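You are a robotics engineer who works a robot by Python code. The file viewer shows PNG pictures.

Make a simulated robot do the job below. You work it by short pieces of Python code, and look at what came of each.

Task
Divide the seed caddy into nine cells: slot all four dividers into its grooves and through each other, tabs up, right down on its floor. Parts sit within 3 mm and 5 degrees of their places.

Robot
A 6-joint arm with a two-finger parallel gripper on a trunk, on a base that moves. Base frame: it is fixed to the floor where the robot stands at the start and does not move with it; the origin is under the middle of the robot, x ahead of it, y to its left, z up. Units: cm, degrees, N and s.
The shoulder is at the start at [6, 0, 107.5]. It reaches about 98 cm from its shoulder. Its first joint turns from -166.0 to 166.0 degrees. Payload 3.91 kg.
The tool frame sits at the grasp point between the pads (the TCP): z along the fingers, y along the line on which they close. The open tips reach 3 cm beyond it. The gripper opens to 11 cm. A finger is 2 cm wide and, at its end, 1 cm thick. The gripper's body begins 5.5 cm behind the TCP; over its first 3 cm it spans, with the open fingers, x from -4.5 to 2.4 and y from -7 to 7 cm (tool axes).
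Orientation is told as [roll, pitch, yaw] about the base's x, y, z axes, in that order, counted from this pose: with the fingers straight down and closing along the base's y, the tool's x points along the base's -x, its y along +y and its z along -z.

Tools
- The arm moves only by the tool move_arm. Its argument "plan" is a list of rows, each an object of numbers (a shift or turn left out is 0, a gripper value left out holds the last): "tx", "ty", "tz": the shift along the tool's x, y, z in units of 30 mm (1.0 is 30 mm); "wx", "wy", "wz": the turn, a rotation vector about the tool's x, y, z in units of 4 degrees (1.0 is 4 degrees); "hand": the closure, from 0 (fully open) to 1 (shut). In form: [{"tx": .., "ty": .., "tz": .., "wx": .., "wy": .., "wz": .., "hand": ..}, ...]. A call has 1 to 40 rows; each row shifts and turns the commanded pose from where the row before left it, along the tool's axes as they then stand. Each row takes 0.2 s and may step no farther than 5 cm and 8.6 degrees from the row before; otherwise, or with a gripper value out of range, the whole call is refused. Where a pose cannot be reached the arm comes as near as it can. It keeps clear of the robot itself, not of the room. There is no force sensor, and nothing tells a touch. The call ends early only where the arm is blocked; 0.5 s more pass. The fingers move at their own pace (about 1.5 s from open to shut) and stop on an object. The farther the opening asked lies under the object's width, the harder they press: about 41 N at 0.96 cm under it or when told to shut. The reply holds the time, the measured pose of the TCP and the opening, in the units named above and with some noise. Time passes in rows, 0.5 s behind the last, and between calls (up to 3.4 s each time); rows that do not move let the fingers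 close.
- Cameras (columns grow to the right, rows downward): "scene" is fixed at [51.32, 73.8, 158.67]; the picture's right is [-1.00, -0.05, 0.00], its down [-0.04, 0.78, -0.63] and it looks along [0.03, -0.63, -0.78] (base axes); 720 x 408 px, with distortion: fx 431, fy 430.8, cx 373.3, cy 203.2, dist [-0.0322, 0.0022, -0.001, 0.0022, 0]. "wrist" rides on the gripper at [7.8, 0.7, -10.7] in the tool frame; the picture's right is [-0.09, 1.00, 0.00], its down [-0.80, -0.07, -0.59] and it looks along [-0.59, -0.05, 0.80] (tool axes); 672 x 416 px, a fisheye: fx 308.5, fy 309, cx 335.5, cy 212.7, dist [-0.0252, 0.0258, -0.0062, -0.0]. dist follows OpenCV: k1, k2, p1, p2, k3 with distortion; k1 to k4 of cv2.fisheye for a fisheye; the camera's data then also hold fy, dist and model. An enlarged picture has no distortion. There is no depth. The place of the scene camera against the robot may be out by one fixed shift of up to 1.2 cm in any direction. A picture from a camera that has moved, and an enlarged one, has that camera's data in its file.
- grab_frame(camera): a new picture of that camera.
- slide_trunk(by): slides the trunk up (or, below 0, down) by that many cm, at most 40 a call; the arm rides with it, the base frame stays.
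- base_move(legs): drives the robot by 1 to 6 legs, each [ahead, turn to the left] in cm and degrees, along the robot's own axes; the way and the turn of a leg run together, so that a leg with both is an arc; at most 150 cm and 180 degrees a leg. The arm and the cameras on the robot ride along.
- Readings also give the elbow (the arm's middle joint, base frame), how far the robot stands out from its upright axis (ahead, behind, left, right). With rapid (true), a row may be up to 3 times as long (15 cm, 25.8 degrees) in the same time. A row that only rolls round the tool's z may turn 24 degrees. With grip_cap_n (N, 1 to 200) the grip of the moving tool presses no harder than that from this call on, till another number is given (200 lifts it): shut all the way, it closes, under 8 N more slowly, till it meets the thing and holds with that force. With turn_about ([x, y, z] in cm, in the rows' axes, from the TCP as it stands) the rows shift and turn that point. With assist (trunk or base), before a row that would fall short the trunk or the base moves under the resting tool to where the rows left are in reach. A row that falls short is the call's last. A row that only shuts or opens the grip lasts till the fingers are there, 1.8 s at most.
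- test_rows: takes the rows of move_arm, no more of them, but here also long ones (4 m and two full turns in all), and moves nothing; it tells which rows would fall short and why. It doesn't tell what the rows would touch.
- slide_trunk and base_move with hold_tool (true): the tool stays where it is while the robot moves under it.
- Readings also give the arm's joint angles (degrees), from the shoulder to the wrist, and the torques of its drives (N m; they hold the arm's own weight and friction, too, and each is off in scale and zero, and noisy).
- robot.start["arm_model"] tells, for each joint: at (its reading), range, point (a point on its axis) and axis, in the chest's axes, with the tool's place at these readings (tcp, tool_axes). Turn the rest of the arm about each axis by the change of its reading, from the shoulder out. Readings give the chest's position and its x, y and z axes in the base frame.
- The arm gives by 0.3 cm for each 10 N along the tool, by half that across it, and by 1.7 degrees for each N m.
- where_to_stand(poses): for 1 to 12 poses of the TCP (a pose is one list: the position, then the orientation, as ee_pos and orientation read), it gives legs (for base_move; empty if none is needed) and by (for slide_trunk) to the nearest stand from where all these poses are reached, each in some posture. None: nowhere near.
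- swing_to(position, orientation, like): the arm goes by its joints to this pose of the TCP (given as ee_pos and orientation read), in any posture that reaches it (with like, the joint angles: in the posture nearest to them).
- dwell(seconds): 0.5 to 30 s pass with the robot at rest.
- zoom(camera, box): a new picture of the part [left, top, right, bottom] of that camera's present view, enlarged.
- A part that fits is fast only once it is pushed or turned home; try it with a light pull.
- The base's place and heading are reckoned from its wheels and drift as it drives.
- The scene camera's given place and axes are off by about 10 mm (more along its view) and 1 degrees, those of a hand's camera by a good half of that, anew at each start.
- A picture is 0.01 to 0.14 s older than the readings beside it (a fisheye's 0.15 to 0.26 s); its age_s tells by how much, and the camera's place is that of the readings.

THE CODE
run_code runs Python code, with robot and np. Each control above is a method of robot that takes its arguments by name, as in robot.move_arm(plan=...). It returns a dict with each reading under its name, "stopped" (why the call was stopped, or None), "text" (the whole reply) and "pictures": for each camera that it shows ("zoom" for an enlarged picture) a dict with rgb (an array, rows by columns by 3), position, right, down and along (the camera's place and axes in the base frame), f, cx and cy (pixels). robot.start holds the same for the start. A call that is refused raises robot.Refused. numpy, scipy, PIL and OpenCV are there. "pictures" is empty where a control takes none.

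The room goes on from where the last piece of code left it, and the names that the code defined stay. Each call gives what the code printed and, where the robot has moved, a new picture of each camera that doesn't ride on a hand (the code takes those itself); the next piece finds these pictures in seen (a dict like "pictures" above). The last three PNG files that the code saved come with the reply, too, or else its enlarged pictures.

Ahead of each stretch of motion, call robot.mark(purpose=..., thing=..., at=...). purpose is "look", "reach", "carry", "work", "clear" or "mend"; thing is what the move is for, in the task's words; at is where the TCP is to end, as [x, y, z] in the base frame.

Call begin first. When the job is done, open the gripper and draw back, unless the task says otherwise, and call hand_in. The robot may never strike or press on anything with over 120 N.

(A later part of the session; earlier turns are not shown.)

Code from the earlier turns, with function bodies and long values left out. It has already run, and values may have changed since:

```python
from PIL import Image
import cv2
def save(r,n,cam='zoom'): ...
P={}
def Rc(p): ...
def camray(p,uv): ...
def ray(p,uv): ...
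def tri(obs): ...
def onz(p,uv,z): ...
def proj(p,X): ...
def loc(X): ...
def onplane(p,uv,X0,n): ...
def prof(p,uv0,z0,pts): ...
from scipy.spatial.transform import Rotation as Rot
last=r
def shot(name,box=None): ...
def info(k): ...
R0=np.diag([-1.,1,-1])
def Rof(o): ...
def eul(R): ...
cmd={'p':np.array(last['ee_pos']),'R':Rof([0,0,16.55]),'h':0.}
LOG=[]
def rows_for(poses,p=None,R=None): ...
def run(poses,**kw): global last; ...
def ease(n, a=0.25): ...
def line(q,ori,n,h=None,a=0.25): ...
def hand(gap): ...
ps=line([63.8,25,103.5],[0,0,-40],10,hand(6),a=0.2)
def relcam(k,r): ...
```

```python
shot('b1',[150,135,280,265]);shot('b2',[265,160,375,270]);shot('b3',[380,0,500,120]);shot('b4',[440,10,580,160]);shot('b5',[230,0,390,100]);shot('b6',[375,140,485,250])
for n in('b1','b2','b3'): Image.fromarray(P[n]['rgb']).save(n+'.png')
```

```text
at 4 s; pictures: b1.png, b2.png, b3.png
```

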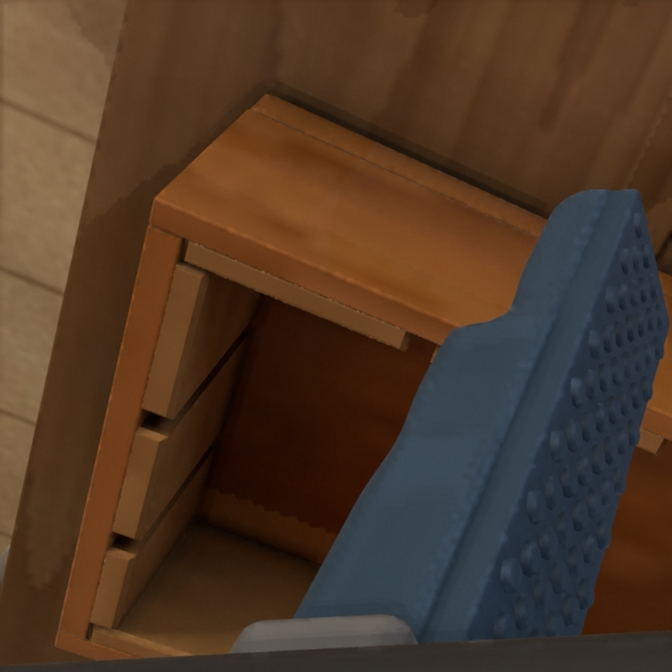

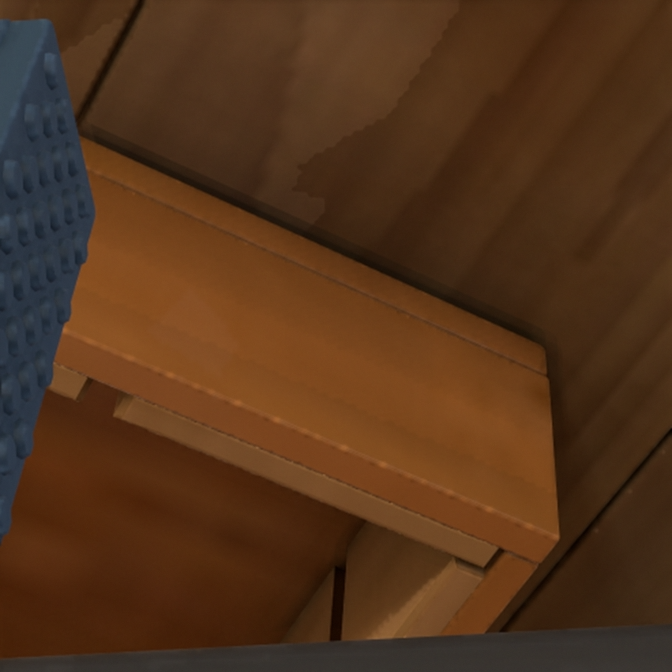

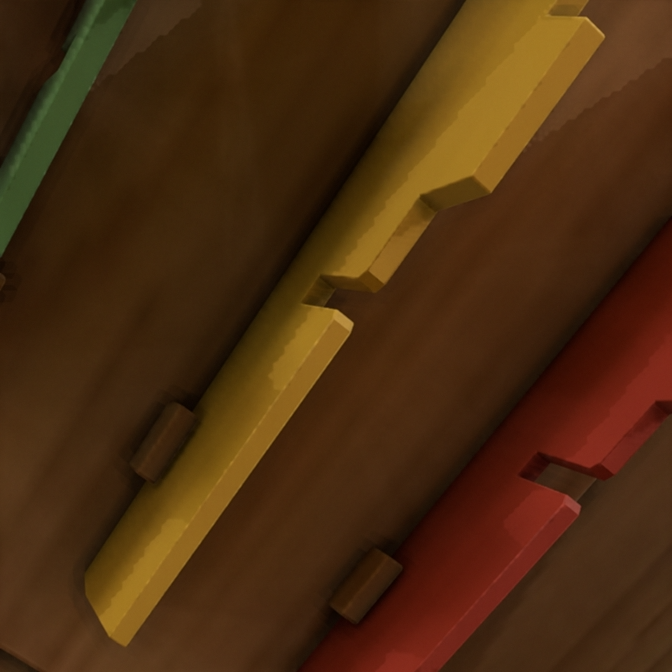

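View /workdir/runs/start0/b4.png

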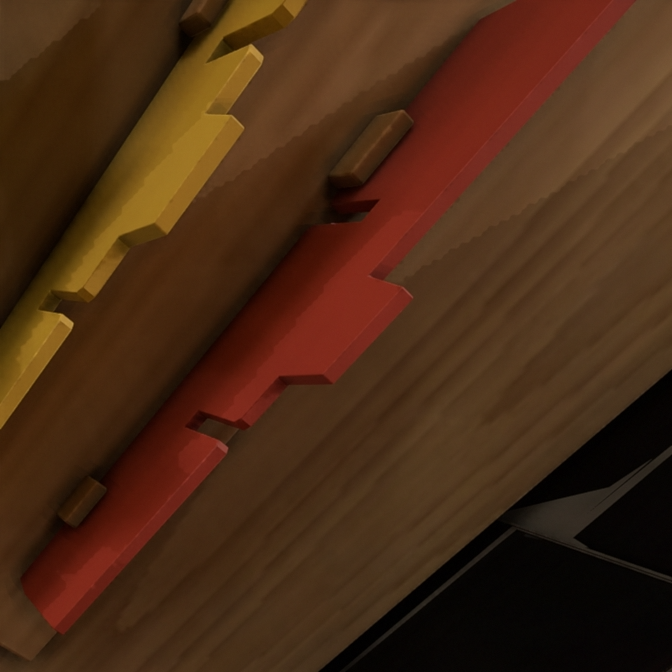

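View /workdir/runs/start0/b6.png

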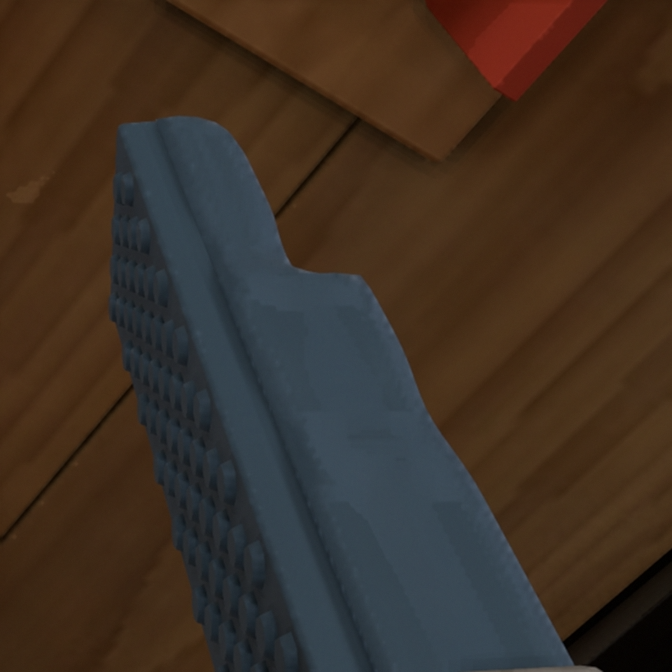

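```python
from scipy.optimize import least_squares
# nominal camera in tool (mean of readings)
def toolRt(r): return Rof(r['orientation']),np.array(r['ee_pos'])
VIEWR={'w':robot.start,'b':last}
VIEWR['a']={'ee_pos':[60.55,-0.95,104.72],'orientation':[0.1,0,16.5]}
def nominal():
    ts=[];Rs=[]
    for v,r in VIEWR.items():
        R,t=toolRt(r);p=P[v+'0'];ts.append(R.T@(p['position']-t));Rs.append(R.T@Rc(p))
    return np.mean(ts,0),Rot.from_matrix(Rs).mean().as_matrix(),np.array(ts)
tN,RN,_=nominal();print(tN,_)
def rv(x): return Rot.from_rotvec(np.radians(x)).as_matrix()
def Rz(a): return rv([0,0,a])
par={};sig={}
def addp(n,v,s_=1e3):
    if n not in par: par[n]=np.atleast_1d(np.array(v,float)); sig[n]=(par[n].copy(),np.ones(len(par[n]))*s_)
addp('he_t',[0,0,0],0.6);addp('he_r',[0,0,0],0.7)
addp('sc_t',[0,0,0],1.5);addp('sc_r',[0,0,0],1.2)
addp('cad',[68.3,0.1,86.4,16.6]);addp('cdim',[24.9,18.2,0.8,6.8])
addp('fing',[1.0,3.0,0.],[0.1,0.1,0.1])
def view_of(k): return 'S' if k[0] in 'zs' else (k[0] if '_' not in k else k.split('_')[0])
def campose(k,q=None):
    q=par if q is None else q; p=P[k];v=view_of(k);R=Rc(p);t=np.array(p['position'],float)
    if v=='S': return rv(q['sc_r'])@R,t+q['sc_t']
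    Rt=R@RN.T; tt=t-Rt@tN
    if 'v_'+v in q: d=q['v_'+v]; Rt=rv(d[3:])@Rt; tt=tt+d[:3]
    return Rt@rv(q['he_r'])@RN, tt+Rt@(tN+q['he_t'])
def toolpose(v,q=None):
    q=par if q is None else q; p=P[v+'0'] if v+'0' in P else P[v+'_0'];R=Rc(p);t=np.array(p['position'],float)
    Rt=R@RN.T; tt=t-Rt@tN
    if 'v_'+v in q: d=q['v_'+v]; Rt=rv(d[3:])@Rt; tt=tt+d[:3]
    return Rt,tt
def cal(k,q=None):
    R,t=campose(k,q);p=dict(P[k]);p.update(position=t,right=R[:,0],down=R[:,1],along=R[:,2]);return p
def cadpt(q,sx,sy,kind):
    L,W,tw,H=q['cdim']
    l=[sx*L/2,sy*W/2,0] if kind=='o' else [sx*(L/2-tw),sy*(W/2-tw),0] if kind=='i' else [sx*L/2,sy*W/2,-H]
    return Rz(q['cad'][3])@l+q['cad'][:3]
# divider local frame: x along length (A->B) from tab centre, y = normal (towards -x world in rack), z up from body top
addp('dth',[0.6,5.4,2.0,3.0])  # thickness, height, tab height, tab width
addp('long',[12.6,10.3]);addp('short',[9.2,7.2])
addp('rz',[85.4])
KIND=dict(yellow='long',red='long',green='short',blue='short')
for n_,xy in dict(yellow=(66.2,40.4),red=(73.8,42.4),green=(58.5,38),blue=(51,36)).items(): addp(n_,[*xy,106,0],[1e3,1e3,1e3,1.0])
def dloc(q,n,what,side):
    th,H,ht,wt=q['dth'];a,b=q[KIND[n]]
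    x,z=dict(A=(-a,0),B=(b,0),Ab=(-a,-H),Bb=(b,-H),tA=(-wt/2,ht),tB=(wt/2,ht),rA=(-wt/2,0),rB=(wt/2,0))[what]
    return np.array([x,side*th/2,z])
def dpose(q,n): return Rz(q[n][2])@rv([q[n][3],0,0]),np.array([q[n][0],q[n][1],q['rz'][0]])
def divpt(q,n,what,side):
    R,t=dpose(q,n);return R@dloc(q,n,what,side)+t
def fingpt(q,v,gap,sx,sy):
    R,t=toolpose(v,q);f=q['fing'];return R@[sx*f[0],sy*(gap/2+f[2]),f[1]]+t
OBS=[]
def ob(k,uv,fn,*a,s=1.5): OBS.append((k,np.array(uv,float),fn,a,s))
for k,uv,a in [('a2',(74,214),(-1,-1,'o')),('a2',(134,258),(-1,-1,'i')),('a3',(579,106),(-1,1,'o')),('a3',(526,166),(-1,1,'i')),('a3',(503,59),(-1,1,'b')),('a2',(178,152),(-1,-1,'b')),
 ('a4',(263,623),(1,-1,'o')),('a4',(293,593),(1,-1,'i')),('a5',(546,584),(1,1,'o')),('a5',(510,557),(1,1,'i')),
 ('b1',(154,199),(-1,1,'o')),('b1',(184,238),(-1,1,'i')),('b1',(267,93),(-1,1,'b')),('b1',(55,645),(-1,-1,'o')),('b1',(91,623),(-1,-1,'i')),
 ('b2',(559,539),(1,1,'o')),('b2',(500,547),(1,1,'i')),('b2',(545,346),(1,1,'b')),
 ('z5',(32,115),(1,-1,'o')),('z5',(618,20),(-1,-1,'o')),('z5',(54,126),(1,-1,'i')),('z5',(600,36),(-1,-1,'i')),('z5',(692,322),(-1,1,'i')),
 ('z6',(45,238),(1,1,'o')),('z6',(699,121),(-1,1,'o')),('z6',(80,355),(1,1,'b')),('z6',(698,239),(-1,1,'b')),('z6',(66,221),(1,1,'i')),('z6',(668,112),(-1,1,'i'))]: ob(k,uv,cadpt,*a)
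for k,uv,a in [('a6',(82,323),('yellow','A',1)),('a6',(85,336),('yellow','A',-1)),('a6',(637,299),('yellow','B',1)),('a6',(29,260),('yellow','Ab',1)),('a6',(391,341),('yellow','tA',1)),('a6',(393,352),('yellow','tA',-1)),('a6',(467,338),('yellow','tB',1)),('a6',(462,349),('yellow','tB',-1)),
 ('b3',(109,634),('yellow','A',1)),('b3',(127,646),('yellow','A',-1)),('b3',(474,176),('yellow','tA',1)),('b3',(492,193),('yellow','tA',-1)),('b3',(587,16),('yellow','tB',1)),('b3',(605,33),('yellow','tB',-1)),
 ('a6',(513,436),('red','B',1)),('a6',(299,476),('red','tA',1)),('a6',(361,474),('red','tB',1)),
 ('b4',(52,626),('red','A',1)),('b4',(64,634),('red','A',-1)),('b4',(330,384),('red','tA',-1)),('b4',(402,285),('red','tB',1)),('b4',(413,296),('red','tB',-1)),
 ('a7',(80,485),('green','A',1)),('a7',(420,466),('green','B',1)),('a7',(274,493),('green','tA',1)),('a7',(334,489),('green','tB',1)),
 ('a7',(164,323),('blue','A',1)),('a7',(160,336),('blue','A',-1)),('a7',(562,297),('blue','B',1)),('a7',(397,321),('blue','tA',1)),('a7',(468,317),('blue','tB',1)),
 ('z3',(379,21),('yellow','A',-1)),('z3',(387,20),('yellow','A',1)),('z3',(265,42),('red','A',-1)),('z3',(274,41),('red','A',1)),('z3',(287,371),('red','B',-1)),('z3',(298,369),('red','B',1)),
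 ('z3',(422,342),('yellow','B',-1)),('z3',(433,340),('yellow','B',1)),
 ('z4',(237,59),('green','A',-1)),('z4',(246,58),('green','A',1)),('z4',(292,339),('green','B',-1)),('z4',(304,337),('green','B',1)),('z4',(370,34),('blue','A',-1)),('z4',(380,33),('blue','A',1)),('z4',(443,307),('blue','B',-1)),('z4',(455,305),('blue','B',1))]: ob(k,uv,divpt,*a,s=2)
for k,uv,a in [('a8',(497,124),('a',11.03,1,-1)),('a8',(549,278),('a',11.03,-1,-1)),('a9',(76,121),('a',11.03,1,1)),('a9',(53,272),('a',11.03,-1,1)),('b1',(637,189),('b',6.02,1,-1)),('b2',(95,213),('b',6.02,-1,-1)),('b6',(119,124),('b',6.02,1,1))]: ob(k,uv,fingpt,*a,s=4)
for v in 'ab': addp('v_'+v,[0]*6,[.05]*6)
def solve(free=None,obs=None,verbose=True,thr=3):
    obs=OBS if obs is None else obs
    names=list(par) if free is None else free
    def unpack(x):
        q=dict(par);i=0
        for n in names: q[n]=x[i:i+len(par[n])];i+=len(par[n])
        return q
    cr=[camray(P[k],uv)[:2] for k,uv,*_ in obs]
    def res(x,raw=False):
        q=unpack(x);cp={};out=[]
        for (k,uv,fn,a,s_),c0 in zip(obs,cr):
            if k not in cp: cp[k]=campose(k,q)
            R,t=cp[k];c=R.T@(fn(q,*a)-t);out.append((c[:2]/c[2]-c0)*P[k]['f']/(1 if raw else s_))
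        if raw: return np.array(out)
        return np.concatenate(out+[(q[n]-sig[n][0])/sig[n][1] for n in names])
    so=least_squares(res,np.concatenate([par[n] for n in names]),loss='soft_l1',f_scale=1.5)
    q=unpack(so.x);rr=res(so.x,True);sd=np.sqrt(np.diag(np.linalg.pinv(so.jac.T@so.jac)));i=0
    for n in names:
        par[n]=q[n].copy()
        if verbose: print(n,np.round(par[n],3).tolist(),'+-',np.round(sd[i:i+len(par[n])],2).tolist())
        i+=len(par[n])
    print('rms px',np.sqrt((rr**2).mean()))
    for o,e in zip(obs,rr):
        if np.abs(e).max()>thr: print('  ',o[0],o[1],o[3],e)
solve()
```

```text
[  7.8    0.53 -10.76] [[  7.83   0.52 -10.67]
 [  7.75   0.59 -10.86]
 [  7.83   0.49 -10.76]]
he_t [-0.148, 0.3, -0.05] +- [0.09, 0.04, 0.18]
he_r [0.552, 0.297, 0.002] +- [0.09, 0.1, 0.14]
sc_t [1.678, 0.012, -0.744] +- [0.28, 0.32, 0.4]
sc_r [0.207, -0.381, -0.381] +- [0.18, 0.15, 0.16]
cad [70.029, 0.227, 85.301, 16.109] +- [0.07, 0.06, 0.16, 0.15]
cdim [24.951, 18.918, 0.877, 6.905] +- [0.09, 0.07, 0.01, 0.05]
fing [0.956, 2.998, 0.105] +- [0.02, 0.1, 0.05]
dth [0.559, 5.145, 2.055, 2.8] +- [0.03, 0.17, 0.06, 0.03]
long [12.88, 10.1] +- [0.07, 0.08]
short [9.297, 7.732] +- [0.1, 0.1]
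rz [84.743] +- [0.17]
yellow [66.391, 40.857, 105.203, 1.304] +- [0.1, 0.12, 0.23, 0.89]
red [74.129, 42.893, 105.119, -0.05] +- [0.11, 0.13, 0.28, 0.91]
green [58.784, 38.11, 104.981, -0.077] +- [0.11, 0.15, 0.35, 0.93]
blue [51.069, 36.108, 104.924, 0.074] +- [0.12, 0.15, 0.29, 0.88]
v_a [0.022, -0.005, -0.012, 0.013, 0.017, -0.049] +- [0.05, 0.05, 0.04, 0.05, 0.05, 0.05]
v_b [-0.023, 0.005, 0.013, -0.021, 0.004, 0.037] +- [0.05, 0.05, 0.04, 0.05, 0.05, 0.05]
rms px 1.6977448529612322
   b1 [ 91. 623.] (-1, -1, 'i') [-2.82 14.41]
   a6 [ 82. 323.] ('yellow', 'A', 1) [4.3  2.23]
   a6 [ 85. 336.] ('yellow', 'A', -1) [-3.33 -0.85]
   a6 [391. 341.] ('yellow', 'tA', 1) [6.41 1.06]
   a6 [393. 352.] ('yellow', 'tA', -1) [-3.43  0.42]
at 4 s; pictures: none, as the robot has not moved
```

```python
OBS[:]=[o for o in OBS if not (o[0]=='b1' and o[3]==(-1,-1,'i'))]
for v in 'wab': R,t=toolpose(v);print(v,t,eul(R))
R,t=toolpose('b'); cmd['p']=t.copy(); cmd['R']=Rof([0,0,eul(R)[2]])
def bez(pts,ori,n,h=None,a=0.25,rot_end=1.0,rot_start=0.0):
    # smooth Bezier path, constant-speed parametrised, with eased timing
    from math import comb
    pts=np.array([cmd['p']]+list(pts),float);m=len(pts)-1;u=np.linspace(0,1,400)
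    B=sum(comb(m,i)*(u**i*(1-u)**(m-i))[:,None]*pts[i] for i in range(m+1))
    d=np.r_[0,np.cumsum(np.linalg.norm(np.diff(B,axis=0),axis=1))];d/=d[-1]
    o0=eul(cmd['R']);out=[]
    for s_ in ease(n,a):
        f=np.clip((s_-rot_start)/(rot_end-rot_start),0,1)
        out.append((np.array([np.interp(s_,d,B[:,j]) for j in range(3)]),Rof(o0+(np.array(ori)-o0)*f),h))
    return out
y=par['yellow']
ps=bez([[y[0],y[1],101],[y[0],y[1],93.5]],[0,0,y[2]-180],8,hand(4),rot_end=0.95)
print(robot.test_rows(plan=rows_for(ps))['text'])
robot.mark(purpose='reach',thing='yellow divider',at=[float(y[0]),float(y[1]),86.8])
r=run(ps)
```

```text
w [ 46.71 -15.5  104.62] [ 0.06 -0.01 -0.05]
a [ 60.56  -1.   104.7 ] [ 0.09  0.01 16.53]
b [ 63.92  24.74 103.61] [ -0.06  -0.   -40.09]
every row is in reach
t 6.2 stopped None ee [66.27, 40.94, 93.38] [0.0, -0.1, -75.0] gap 4.03 | cmd [66.39 40.86 93.5 ] [  0.    0.  -74.8]
 joints [-21.7, 44.7, 0.0, 82.5, -0.3, 52.9, 113.3] tq [-1.06, -23.24, -0.74, -8.42, -0.02, -0.13, 0.05] chest [11.37, 0.54, 107.42]
at 6 s; pictures: scene
```

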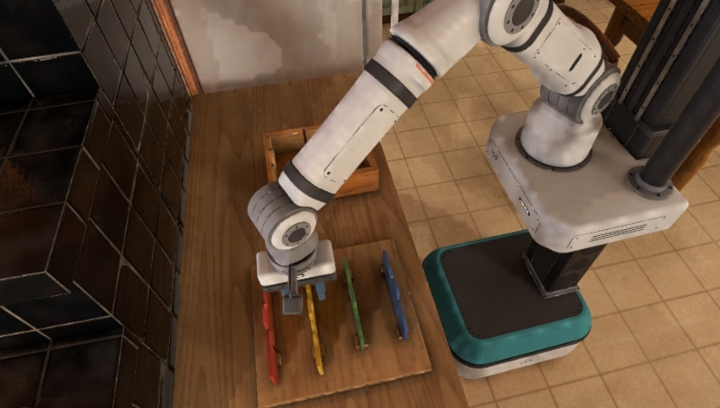

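```python
shot('c0');VIEWR['c']=last;relcam('c0',last);R,t=toolpose('c');print(t,eul(R))
shot('c1',[280,0,410,130]);shot('c2',[270,120,420,270]);shot('c3',[400,0,600,200]);shot('c4',[90,0,290,200])
for n in('c0','c1','c2'): Image.fromarray(P[n]['rgb']).save(n+'.png')
```

```text
c0 cam in tool [  7.65   0.6  -10.8 ] [[-0.0869, 0.9962, 0.0016], [-0.7992, -0.0687, -0.5971], [-0.5947, -0.0532, 0.8022]]
[66.39 40.77 93.45] [ -0.08  -0.3  -74.9 ]
at 6 s; pictures: c0.png, c1.png, c2.png
```

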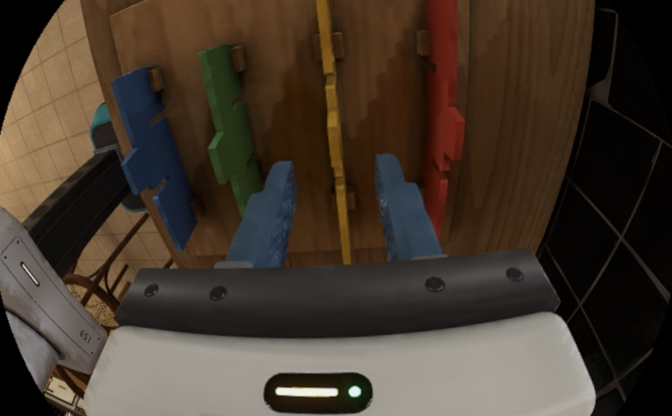

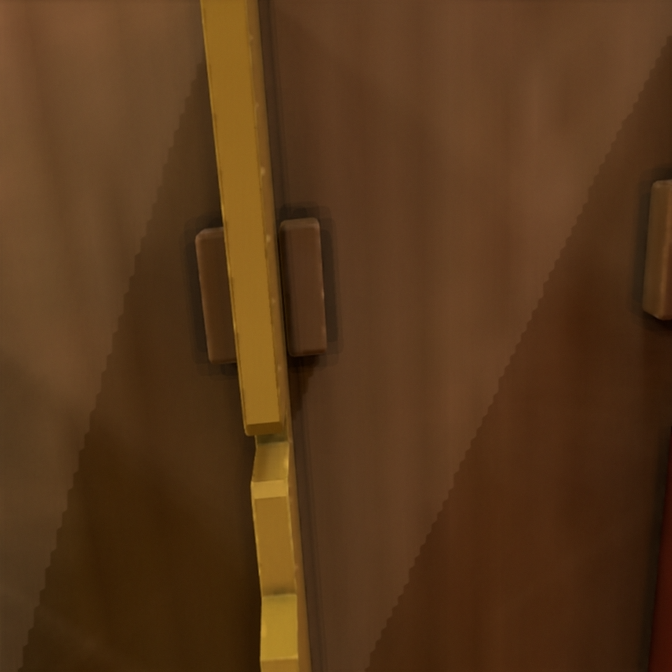

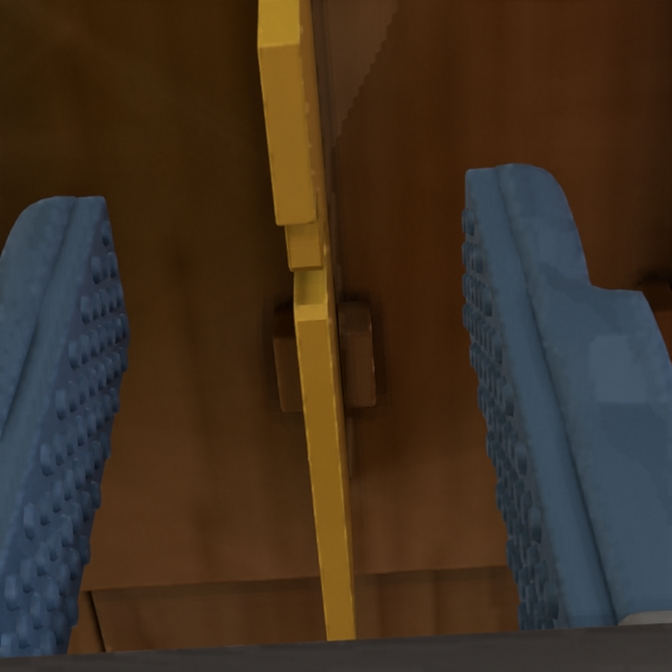

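```python
addp('v_c',[0]*6,[.05]*6)
SL=dict(yellow=[(-3.8,1),(3.8,1)],red=[(-3.8,1),(3.8,-1)],green=[(-2.75,-1),(2.75,-1)],blue=[(-2.75,1),(2.75,-1)])
def dsegs(n,q=None):
    q=par if q is None else q
    th,H,ht,wt=q['dth'];a,b=q[KIND[n]];sw=0.38
    top=[(-a,0)];bot=[(-a,-H)]
    def sl(x,d): return [(x-sw,0),(x-sw,-H/2),(x+sw,-H/2),(x+sw,0)] if d>0 else [(x-sw,-H),(x-sw,-H/2),(x+sw,-H/2),(x+sw,-H)]
    (x1,d1),(x2,d2)=SL[n]
    (top if d1>0 else bot).extend(sl(x1,d1));top+=[(-wt/2,0),(-wt/2,ht),(wt/2,ht),(wt/2,0)];(top if d2>0 else bot).extend(sl(x2,d2))
    top.append((b,0));bot.append((b,-H));poly=top+bot[::-1];S=[]
    for i,(x,z) in enumerate(poly):
        x2,z2=poly[(i+1)%len(poly)]
        for sd in(-1,1): S.append([(x,sd*th/2,z),(x2,sd*th/2,z2)])
        S.append([(x,-th/2,z),(x,th/2,z)])
    return np.array(S)
def world(S,R,t): return S@R.T+t
def overlay(k,segsets,name=None,crop=None,scale=1):
    p=cal(k);im=P[k]['rgb'].copy()
    if scale!=1: im=cv2.resize(im,None,fx=scale,fy=scale,interpolation=cv2.INTER_CUBIC)
    for S,col in segsets:
        for a,b in S:
            X=a+(b-a)*np.linspace(0,1,12)[:,None]
            if (((X-p['position'])@Rc(p))[:,2]<1).any(): continue
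            uv=(proj(p,X)+.5)*scale-.5
            if np.abs(uv).max()<1e4: cv2.polylines(im,[np.round(uv*16).astype(np.int32)],False,col,1,cv2.LINE_AA,4)
    if crop: im=im[crop[1]*scale:crop[3]*scale,crop[0]*scale:crop[2]*scale]
    Image.fromarray(im).save((name or k+'o')+'.png')
alld=[(world(dsegs(n),*dpose(par,n)),(255,255,255)) for n in KIND]
overlay('c2',alld);overlay('c3',alld);overlay('c4',alld)
```

```text
at 6 s; pictures: c2o.png, c3o.png, c4o.png
```

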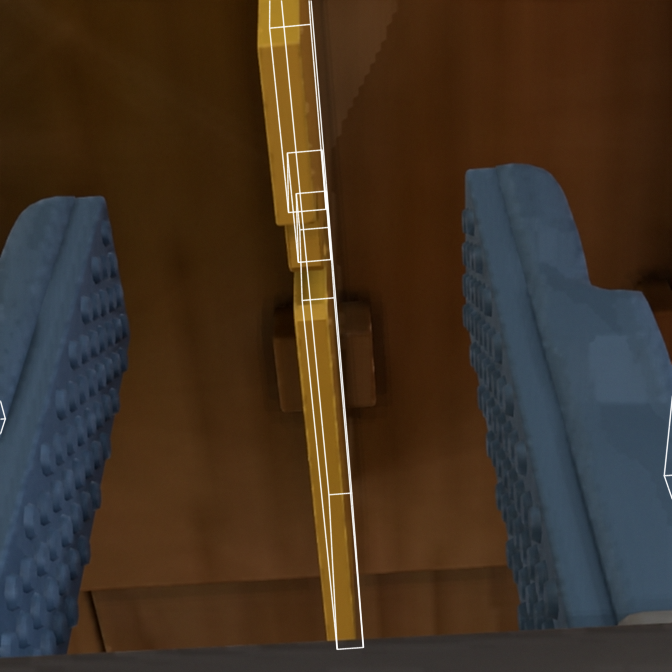

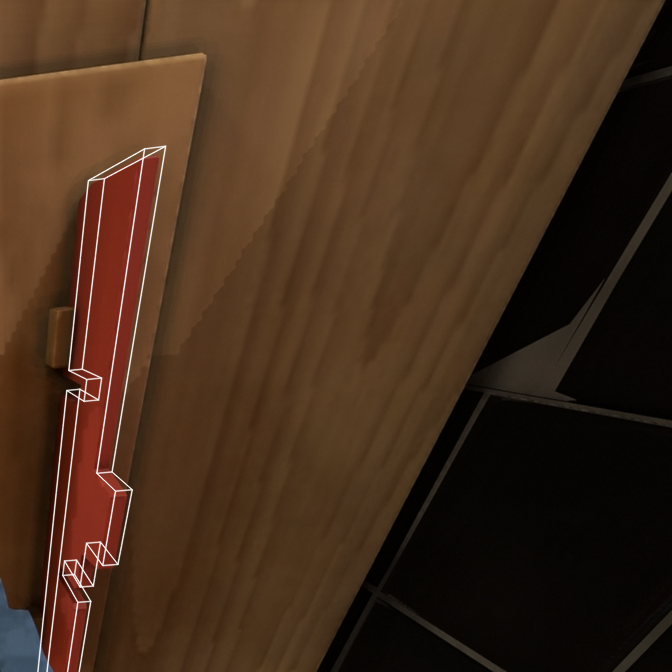

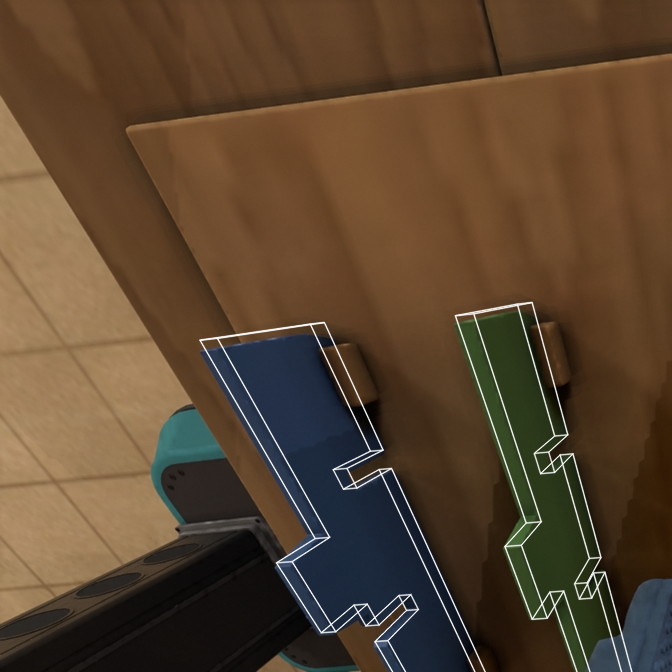

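View /workdir/runs/start0/c4.png

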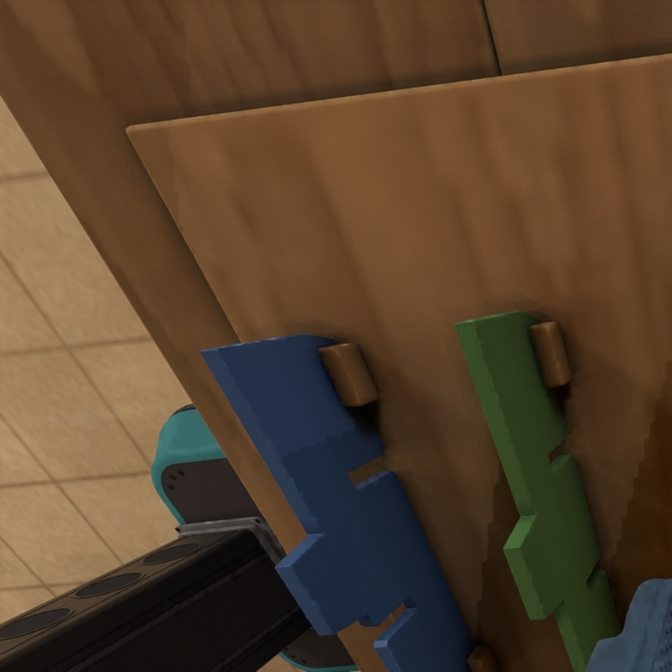

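View /workdir/runs/start0/c3.png

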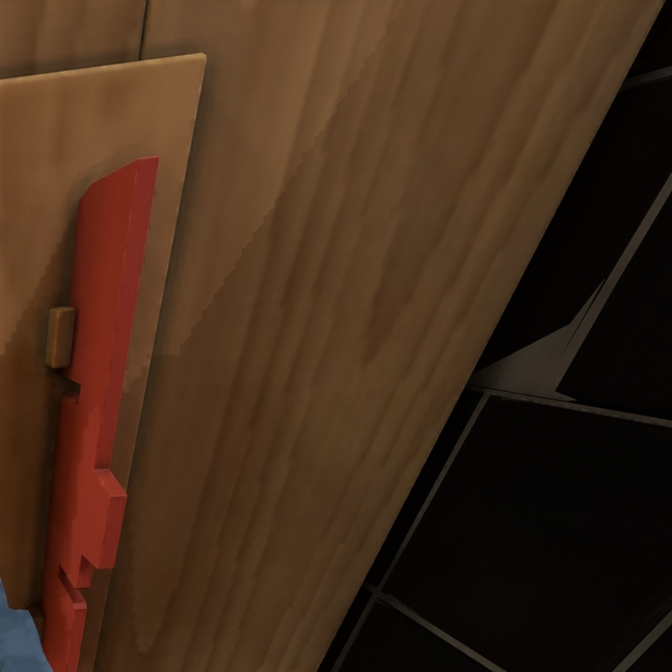

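```python
OBS[:]=[o for o in OBS if not (o[3][:2]==('yellow','Ab'))]
for k,uv,a in [('c2',(259,47),('yellow','tB',1)),('c2',(301,43),('yellow','tB',-1)),('c2',(276,225),('yellow','tA',1)),('c2',(315,222),('yellow','tA',-1)),('c1',(261,596),('yellow','rB',1)),('c1',(297,594),('yellow','rB',-1)),
('c3',(137,159),('red','B',1)),('c3',(159,157),('red','B',-1)),('c3',(110,498),('red','tB',1)),('c3',(126,496),('red','tB',-1)),('c3',(100,570),('red','tA',1)),('c3',(114,568),('red','tA',-1)),
('c4',(200,351),('blue','B',1)),('c4',(217,349),('blue','B',-1)),('c4',(276,568),('blue','tB',1)),('c4',(291,566),('blue','tB',-1)),('c4',(319,635),('blue','tA',1)),('c4',(453,324),('green','B',1)),('c4',(472,321),('green','B',-1)),('c4',(504,548),('green','tB',1)),('c4',(521,546),('green','tB',-1)),('c4',(531,620),('green','tA',1))]: ob(k,uv,divpt,*a,s=1.5)
ob('c2',(105,196),fingpt,'c',4.03,1,-1,s=4);ob('c2',(466,170),fingpt,'c',4.03,1,1,s=4)
solve()
alld=[(world(dsegs(n),*dpose(par,n)),(255,255,255)) for n in KIND]
overlay('c2',alld);overlay('c1',alld);overlay('a6',alld)
R,t=toolpose('c');print(t,eul(R))
```

```text
he_t [-0.16, 0.292, -0.016] +- [0.07, 0.03, 0.15]
he_r [0.569, 0.276, -0.059] +- [0.07, 0.09, 0.11]
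sc_t [1.66, -0.277, -1.005] +- [0.23, 0.22, 0.35]
sc_r [0.178, -0.365, -0.321] +- [0.16, 0.14, 0.12]
cad [69.989, 0.243, 85.396, 16.176] +- [0.07, 0.05, 0.14, 0.12]
cdim [24.845, 18.847, 0.87, 6.886] +- [0.06, 0.05, 0.01, 0.05]
fing [0.955, 2.996, 0.091] +- [0.02, 0.1, 0.04]
dth [0.57, 5.4, 2.062, 2.772] +- [0.01, 1000.0, 0.04, 0.02]
long [12.824, 10.05] +- [0.05, 0.04]
short [9.313, 7.59] +- [0.06, 0.04]
rz [84.82] +- [0.14]
yellow [66.315, 40.691, 105.28, 0.793] +- [0.05, 0.08, 0.19, 0.53]
red [74.027, 42.732, 105.212, 0.03] +- [0.06, 0.08, 0.2, 0.76]
green [58.764, 38.075, 105.203, 0.919] +- [0.06, 0.08, 0.28, 0.94]
blue [51.05, 35.985, 105.095, 0.691] +- [0.07, 0.09, 0.24, 0.85]
v_a [0.026, 0.015, -0.008, 0.008, 0.024, -0.047] +- [0.05, 0.05, 0.04, 0.05, 0.05, 0.05]
v_b [-0.055, -0.086, -0.011, -0.017, 0.003, 0.042] +- [0.04, 0.05, 0.04, 0.05, 0.05, 0.05]
v_c [0.019, 0.051, 0.021, -0.01, 0.001, -0.002] +- [0.05, 0.06, 0.05, 0.05, 0.05, 0.05]
rms px 2.085143824540572
   b2 [500. 547.] (1, 1, 'i') [2.39 3.12]
   a6 [ 82. 323.] ('yellow', 'A', 1) [3.96 1.81]
   a6 [ 85. 336.] ('yellow', 'A', -1) [-3.71 -0.97]
   a6 [391. 341.] ('yellow', 'tA', 1) [6.74 0.49]
   a6 [393. 352.] ('yellow', 'tA', -1) [-3.19  0.18]
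   b3 [474. 176.] ('yellow', 'tA', 1) [-3.16 -1.32]
   c2 [259.  47.] ('yellow', 'tB', 1) [-0.88 -3.13]
   c1 [261. 596.] ('yellow', 'rB', 1) [ 1.92 17.38]
   c1 [297. 594.] ('yellow', 'rB', -1) [-0.1  16.26]
[66.4  40.82 93.47] [ -0.09  -0.31 -74.91]
at 6 s; pictures: c2o.png, c1o.png, a6o.png
```

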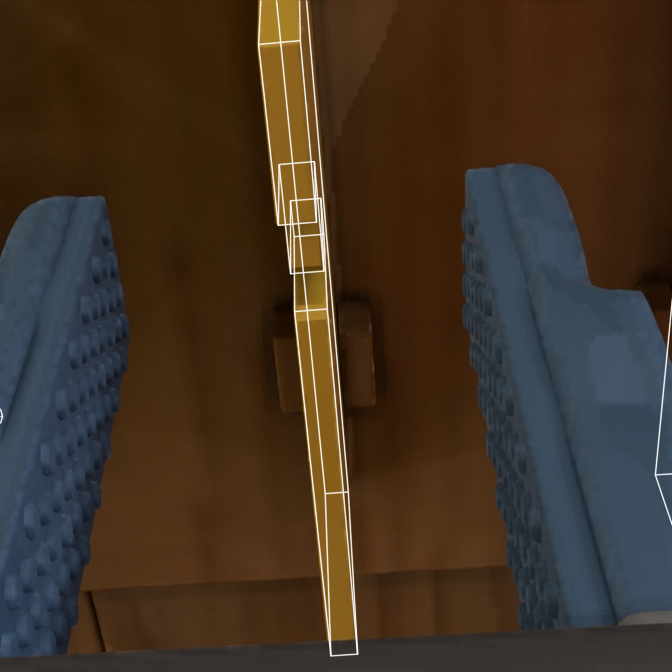

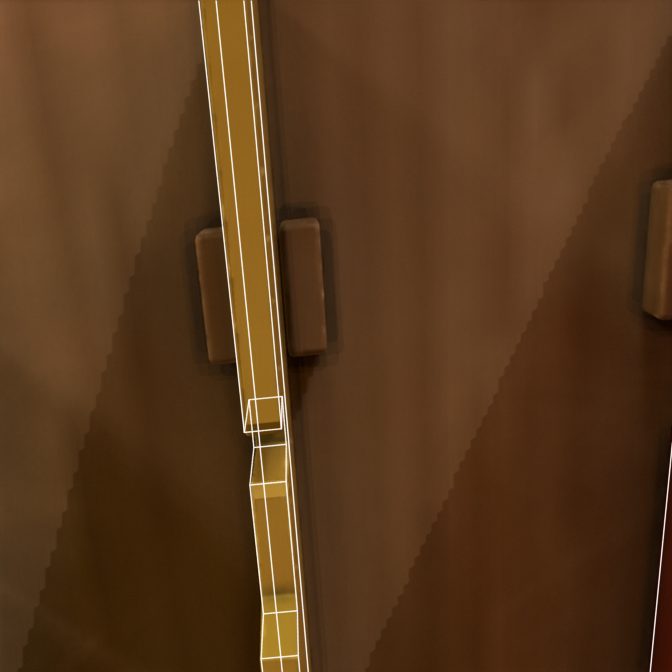

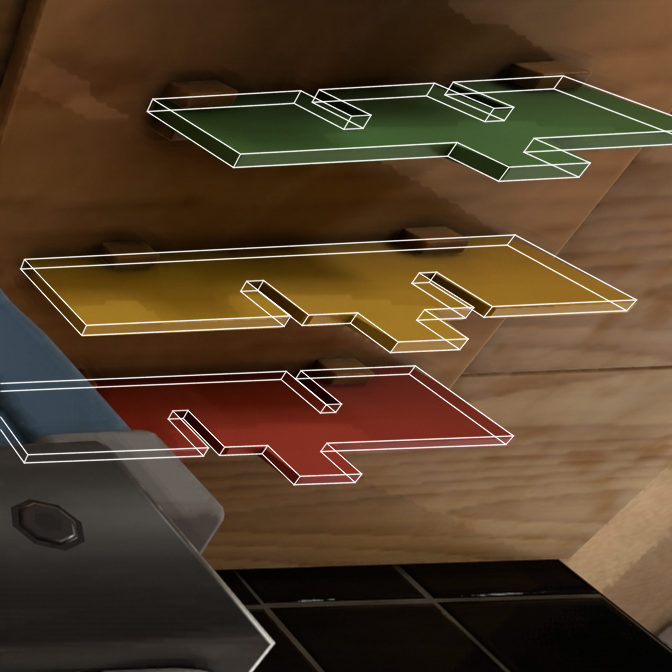

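```python
OBS[:]=[o for o in OBS if not (o[3][:2]==('yellow','rB'))]
par['dth'][1]=5.4;sig['dth']=(par['dth'].copy(),np.array([1,0.01,1,1.]))
solve(verbose=False,thr=9)
y=par['yellow'];R,t=toolpose('c')
off=cmd['p']-t; print(off,y)
tgt=np.array([y[0],y[1],par['rz'][0]+2.0])+off*0.6
robot.mark(purpose='reach',thing='yellow divider',at=tgt.tolist())
ps=line(tgt,[0,0,y[2]-180+0.05],5,hand(2.6),a=0.35)
ps.append((ps[-1][0],ps[-1][1],hand(2.6)))
ps.append((ps[-1][0],ps[-1][1],1.0))
r=run(ps)
```

```text
rms px 1.2518994564490513
[-0.01  0.03  0.03] [ 66.34  40.68 105.17   0.34]
t 8.2 stopped None ee [66.24, 40.82, 86.85] [0.0, -0.2, -75.0] gap 0.55 | cmd [66.33 40.7  86.88] [  0.     0.   -74.78]
 joints [-21.6, 50.2, 0.0, 83.6, -0.3, 46.3, 113.3] tq [-0.61, -24.64, -0.83, -7.3, -0.07, -0.06, 0.03] chest [11.37, 0.56, 107.42]
at 8 s; pictures: scene
```

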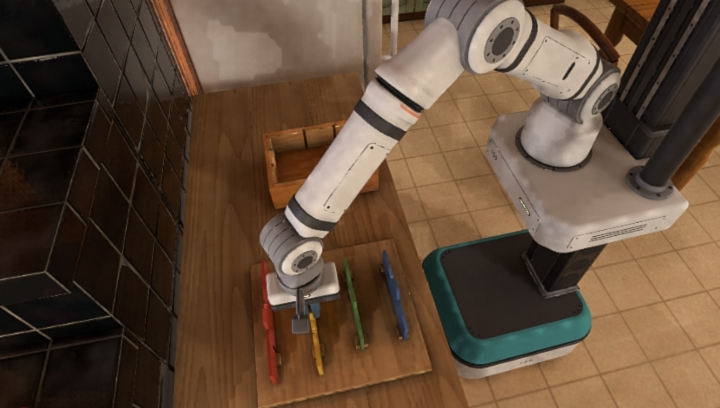

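```python
shot('d0');VIEWR['d']=last;relcam('d0',last);R,t=toolpose('d');print(t,eul(R))
shot('d1',[275,0,395,120]);shot('d2',[265,130,405,270])
for n in('d0','d1','d2'): Image.fromarray(P[n]['rgb']).save(n+'.png')
```

```text
d0 cam in tool [  7.7    0.64 -10.76] [[-0.0858, 0.9963, -0.0001], [-0.8005, -0.069, -0.5953], [-0.5931, -0.051, 0.8035]]
[66.4  40.74 86.85] [  0.03  -0.28 -74.84]
at 8 s; pictures: d0.png, d1.png, d2.png
```

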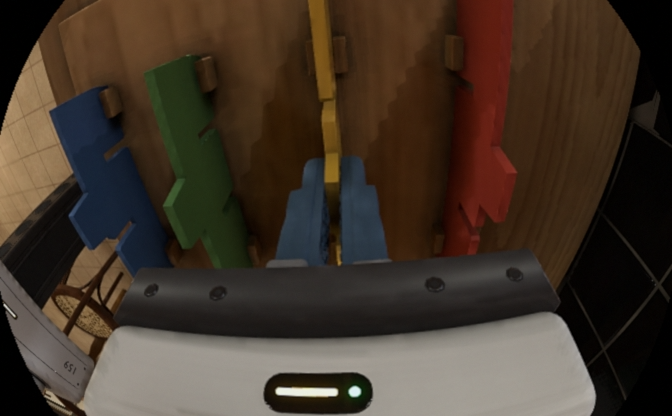

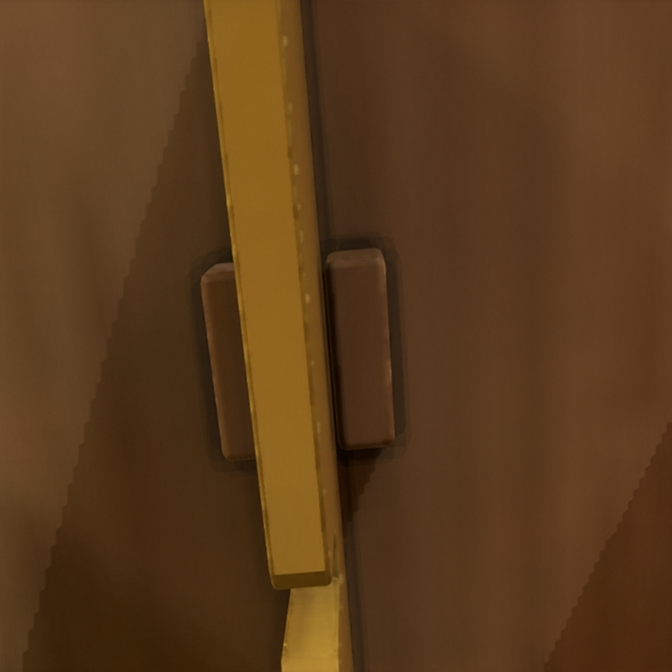

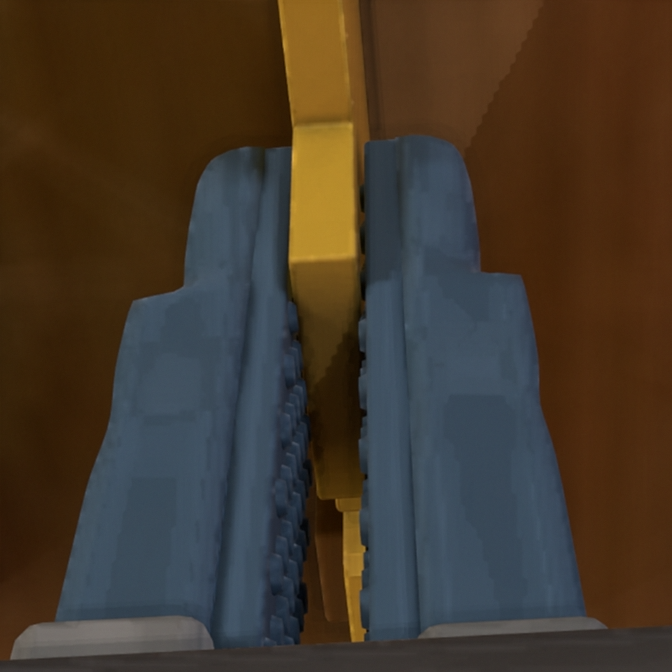

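```python
addp('gx',[-5.2,2.4]);addp('gy',[-3.7,1.8]);addp('rib',[0.78,0.7,0.05],[1,1,0.2]) # groove width, rib thickness, drop
def grv(q,wall,i,e,inner):
    L,W,tw,H=q['cdim'];gw,tr,dz=q['rib'];d=tw+(tr if inner else 0)
    if wall[1]=='x': l=[(1 if wall[0]=='+' else -1)*(L/2-d),q['gy'][i]+e*gw/2,-dz]
    else: l=[q['gx'][i]+e*gw/2,(1 if wall[0]=='+' else -1)*(W/2-d),-dz]
    return Rz(q['cad'][3])@l+q['cad'][:3]
for k,uv,a in [('a2',(374,237),('-x',0,-1,0)),('a2',(411,234),('-x',0,1,0)),('a2',(378,281),('-x',0,-1,1)),('a2',(416,277),('-x',0,1,1)),
('a3',(132,200),('-x',1,-1,0)),('a3',(169,196),('-x',1,1,0)),('a3',(132,245),('-x',1,-1,1)),('a3',(171,242),('-x',1,1,1)),
('a4',(485,557),('+x',0,-1,1)),('a4',(510,555),('+x',0,1,1)),('a5',(197,548),('+x',1,-1,1)),('a5',(228,546),('+x',1,1,1)),
('a2',(250,554),('-y',0,-1,1)),('a2',(258,586),('-y',0,1,1)),('a3',(467,492),('+y',0,-1,1)),('a3',(465,528),('+y',0,1,1)),
('a4',(240,254),('-y',1,-1,1)),('a4',(247,284),('-y',1,1,1)),('a5',(494,202),('+y',1,-1,1)),('a5',(491,233),('+y',1,1,1)),
('b2',(77,398),('+y',1,-1,1)),('b2',(113,415),('+y',1,1,1)),('b1',(403,350),('+y',0,-1,1))]: ob(k,uv,grv,*a,s=2)
solve()
def csegs(q=None):
    q=par if q is None else q
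    L,W,tw,H=q['cdim'];gw,tr,dz=q['rib'];S=[]
    def rect(x0,x1,y0,y1,z): S.extend([[(x0,y0,z),(x1,y0,z)],[(x1,y0,z),(x1,y1,z)],[(x1,y1,z),(x0,y1,z)],[(x0,y1,z),(x0,y0,z)]])
    rect(-L/2,L/2,-W/2,W/2,0);rect(-L/2+tw,L/2-tw,-W/2+tw,W/2-tw,0)
    for sg in(-1,1):
        for g in q['gy']:
            rect(sg*(L/2-tw),sg*(L/2-tw-tr),g-gw/2,g+gw/2,-dz)
            for e in(-1,1): S.append([(sg*(L/2-tw-tr),g+e*gw/2,-dz),(sg*(L/2-tw-tr),g+e*gw/2,-H+tw)])
        for g in q['gx']:
            rect(g-gw/2,g+gw/2,sg*(W/2-tw),sg*(W/2-tw-tr),-dz)
            for e in(-1,1): S.append([(g+e*gw/2,sg*(W/2-tw-tr),-dz),(g+e*gw/2,sg*(W/2-tw-tr),-H+tw)])
    return world(np.array(S),Rz(q['cad'][3]),q['cad'][:3])
addp('v_d',[0]*6,[.05]*6)
overlay('a4',[(csegs(),(255,255,255))]);
alld=[(world(dsegs(n),*dpose(par,n)),(255,255,255)) for n in KIND]
overlay('d1',alld);overlay('d2',alld)
Rt,tt=toolpose('d');Rd,td=dpose(par,'yellow');print(Rt.T@(td-tt),np.round(Rt.T@Rd,4).tolist())
```

```text
he_t [-0.163, 0.287, -0.015] +- [0.07, 0.03, 0.15]
he_r [0.549, 0.285, -0.052] +- [0.07, 0.09, 0.11]
sc_t [1.717, -0.312, -1.002] +- [0.23, 0.22, 0.35]
sc_r [0.192, -0.345, -0.345] +- [0.16, 0.14, 0.12]
cad [69.984, 0.251, 85.407, 16.169] +- [0.07, 0.05, 0.14, 0.11]
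cdim [24.831, 18.84, 0.869, 6.876] +- [0.06, 0.05, 0.01, 0.05]
fing [0.955, 2.996, 0.091] +- [0.02, 0.1, 0.04]
dth [0.566, 5.4, 2.007, 2.753] +- [0.02, 0.01, 0.04, 0.02]
long [12.821, 10.052] +- [0.05, 0.04]
short [9.339, 7.58] +- [0.06, 0.04]
rz [84.868] +- [0.14]
yellow [66.337, 40.681, 105.18, 0.335] +- [0.06, 0.08, 0.2, 0.78]
red [74.023, 42.728, 105.206, 0.285] +- [0.06, 0.08, 0.2, 0.78]
green [58.77, 38.094, 105.129, 0.724] +- [0.06, 0.08, 0.28, 0.9]
blue [51.064, 36.008, 104.995, 0.363] +- [0.07, 0.09, 0.24, 0.81]
v_a [0.027, 0.015, -0.013, 0.015, 0.02, -0.054] +- [0.05, 0.05, 0.04, 0.05, 0.05, 0.05]
v_b [-0.052, -0.104, -0.01, -0.026, 0.002, 0.051] +- [0.04, 0.06, 0.04, 0.05, 0.05, 0.05]
v_c [0.016, 0.059, 0.025, 0.002, 0.004, -0.004] +- [0.05, 0.07, 0.05, 0.05, 0.05, 0.05]
gx [-5.208, 2.362] +- [0.03, 0.02]
gy [-3.597, 1.786] +- [0.02, 0.02]
rib [0.726, 0.752, 0.104] +- [0.02, 0.01, 0.03]
rms px 1.2573924818561746
   a6 [ 82. 323.] ('yellow', 'A', 1) [4.22 2.19]
   a6 [ 85. 336.] ('yellow', 'A', -1) [-3.39 -0.59]
   a6 [391. 341.] ('yellow', 'tA', 1) [6.3  0.05]
   a6 [393. 352.] ('yellow', 'tA', -1) [-3.5  -0.27]
   a6 [462. 349.] ('yellow', 'tB', -1) [-3.61 -0.25]
   a4 [485. 557.] ('+x', 0, -1, 1) [-4.6   0.36]
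   b2 [ 77. 398.] ('+y', 1, -1, 1) [1.07 3.37]
[-0.03 -0.08  1.99] [[1.0, -0.0004, -0.0049], [-0.0004, -1.0, 0.0064], [-0.0049, -0.0064, -1.0]]
at 8 s; pictures: a4o.png, d1o.png, d2o.png
```

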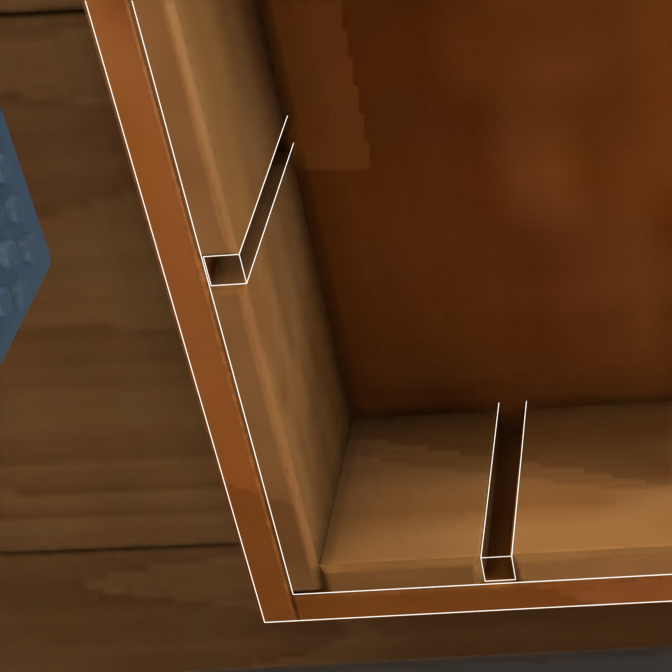

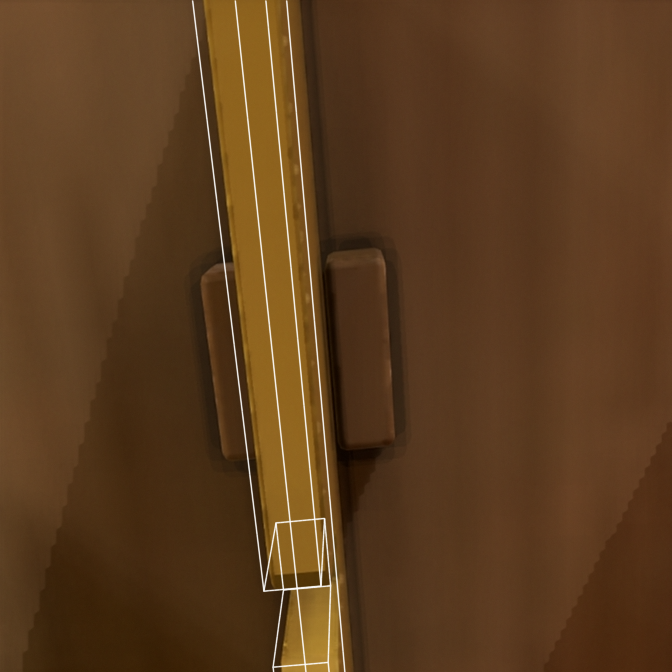

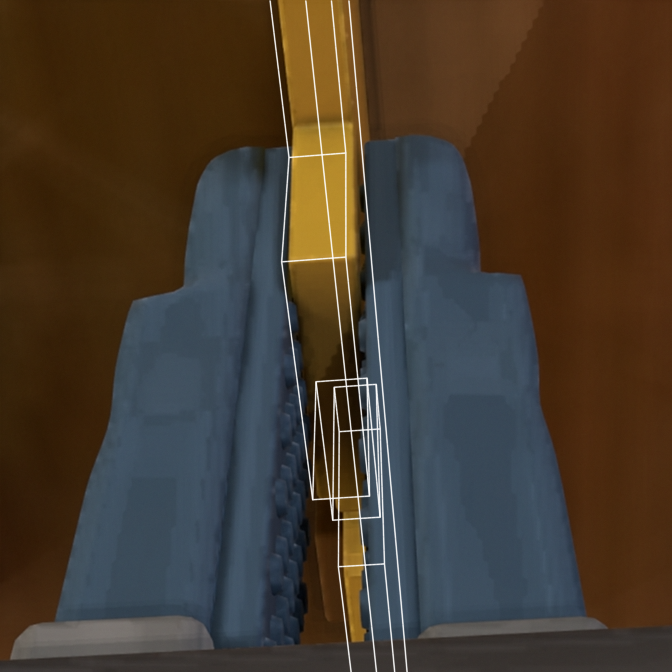

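```python
def slot_pose(n,ztop,q=None):
    q=par if q is None else q
    Rc_=Rz(q['cad'][3]);a,b=q[KIND[n]]
    if KIND[n]=='long':
        x=0.5*(q['gx'].mean()+(b-a)/2); l=[x,q['gy'][0 if n=='yellow' else 1],0];R=Rc_@Rz(180)
    else:
        y=0.5*(q['gy'].mean()+(b-a)/2); l=[q['gx'][0 if n=='blue' else 1],y,0];R=Rc_@Rz(-90)
    t=Rc_@l+q['cad'][:3];t[2]=ztop
    return R,t
def path(wps,oris,n,h=None,a=0.2,rot=(0,1),rad=4.):
    # polyline with rounded corners; rotation spread over the given part of the way
    pts=np.array([cmd['p']]+list(wps),float);B=[pts[0]]
    for i in range(1,len(pts)-1):
        r_=rad[i-1] if hasattr(rad,'__len__') else rad
        u=pts[i-1]-pts[i];v=pts[i+1]-pts[i];lu=np.linalg.norm(u);lv=np.linalg.norm(v)
        ru,rv_=r_ if hasattr(r_,'__len__') else (r_,r_)
        A=pts[i]+u/lu*min(ru,lu*.999);C=pts[i]+v/lv*min(rv_,lv*.999)
        for s_ in np.linspace(0,1,40): B.append((1-s_)**2*A+2*s_*(1-s_)*pts[i]+s_**2*C)
    B.append(pts[-1]);B=np.array(B)
    d=np.r_[0,np.cumsum(np.linalg.norm(np.diff(B,axis=0),axis=1))];Ltot=d[-1];d/=Ltot
    o0=eul(cmd['R']);o1=np.array(oris,float)
    # time parameter: travel (slower where vertical) and turn share the step
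    u=np.linspace(0,1,800);X=np.array([np.interp(u,d,B[:,j]) for j in range(3)]).T
    f=np.clip((u-rot[0])/(rot[1]-rot[0]),0,1);f=0.65*f+0.35*f*f*(3-2*f)
    dX=np.diff(X,axis=0)*[1,1,1.7]
    c=np.maximum(np.linalg.norm(dX,axis=1)/5,np.abs(np.diff(f))*np.abs(o1-o0).max()/8.6);c=np.r_[0,np.cumsum(c)]
    if n is None: n=int(np.ceil(c[-1]/(1-a)/0.93))
    out=[]
    for s_ in ease(n,a):
        ui=np.interp(s_*c[-1],c,u);fi=np.interp(ui,u,f)
        out.append((np.array([np.interp(ui,d,B[:,j]) for j in range(3)]),Rof(o0+(o1-o0)*fi),h))
    return out
def show(ps):
    for q_,Q,h in ps: print(q_,eul(Q),h)
Rg,tg=slot_pose('yellow',par['cad'][2]+5.4+1.8);tgt=tg+[0,0,2.0];print(tgt)
p0=cmd['p']
ps=path([[p0[0],p0[1],99.5],[tgt[0],tgt[1],99.5],tgt],[0,0,par['cad'][3]],None,None,a=0.14,rot=(0.18,0.92),rad=[(4,8),(10,4.5)])
show(ps);print(robot.test_rows(plan=rows_for(ps))['text'])
```

```text
[69.64 -3.59 94.61]
[66.33 40.7  87.36] [  0.     0.   -74.78] None
[66.33 40.7  88.81] [  0.     0.   -74.78] None
[66.33 40.7  91.2 ] [  0.     0.   -74.78] None
[66.33 40.7  93.91] [  0.     0.   -74.78] None
[66.34 40.52 96.6 ] [  0.     0.   -74.78] None
[66.53 38.04 98.78] [  0.     0.   -70.47] None
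[66.84 33.92 99.48] [  0.     0.   -62.72] None
[67.11 30.22 99.5 ] [  0.     0.   -54.81] None
[67.37 26.82 99.5 ] [  0.     0.   -46.91] None
[67.61 23.58 99.5 ] [  0.     0.   -39.01] None
[67.84 20.42 99.5 ] [  0.    0.  -31.1] None
[68.08 17.28 99.5 ] [  0.    0.  -23.2] None
[68.32 14.09 99.5 ] [  0.    0.  -15.3] None
[68.56 10.78 99.5 ] [ 0.    0.   -7.39] None
[68.83  7.23 99.5 ] [0.   0.   0.51] None
[69.12  3.27 99.37] [0.   0.   8.41] None
[69.44 -0.95 98.44] [ 0.    0.   15.57] None
[69.61 -3.25 96.52] [ 0.    0.   16.17] None
[69.64 -3.59 95.09] [ 0.    0.   16.17] None
[69.64 -3.59 94.61] [ 0.    0.   16.17] None
every row is in reach
at 8 s; pictures: scene
```

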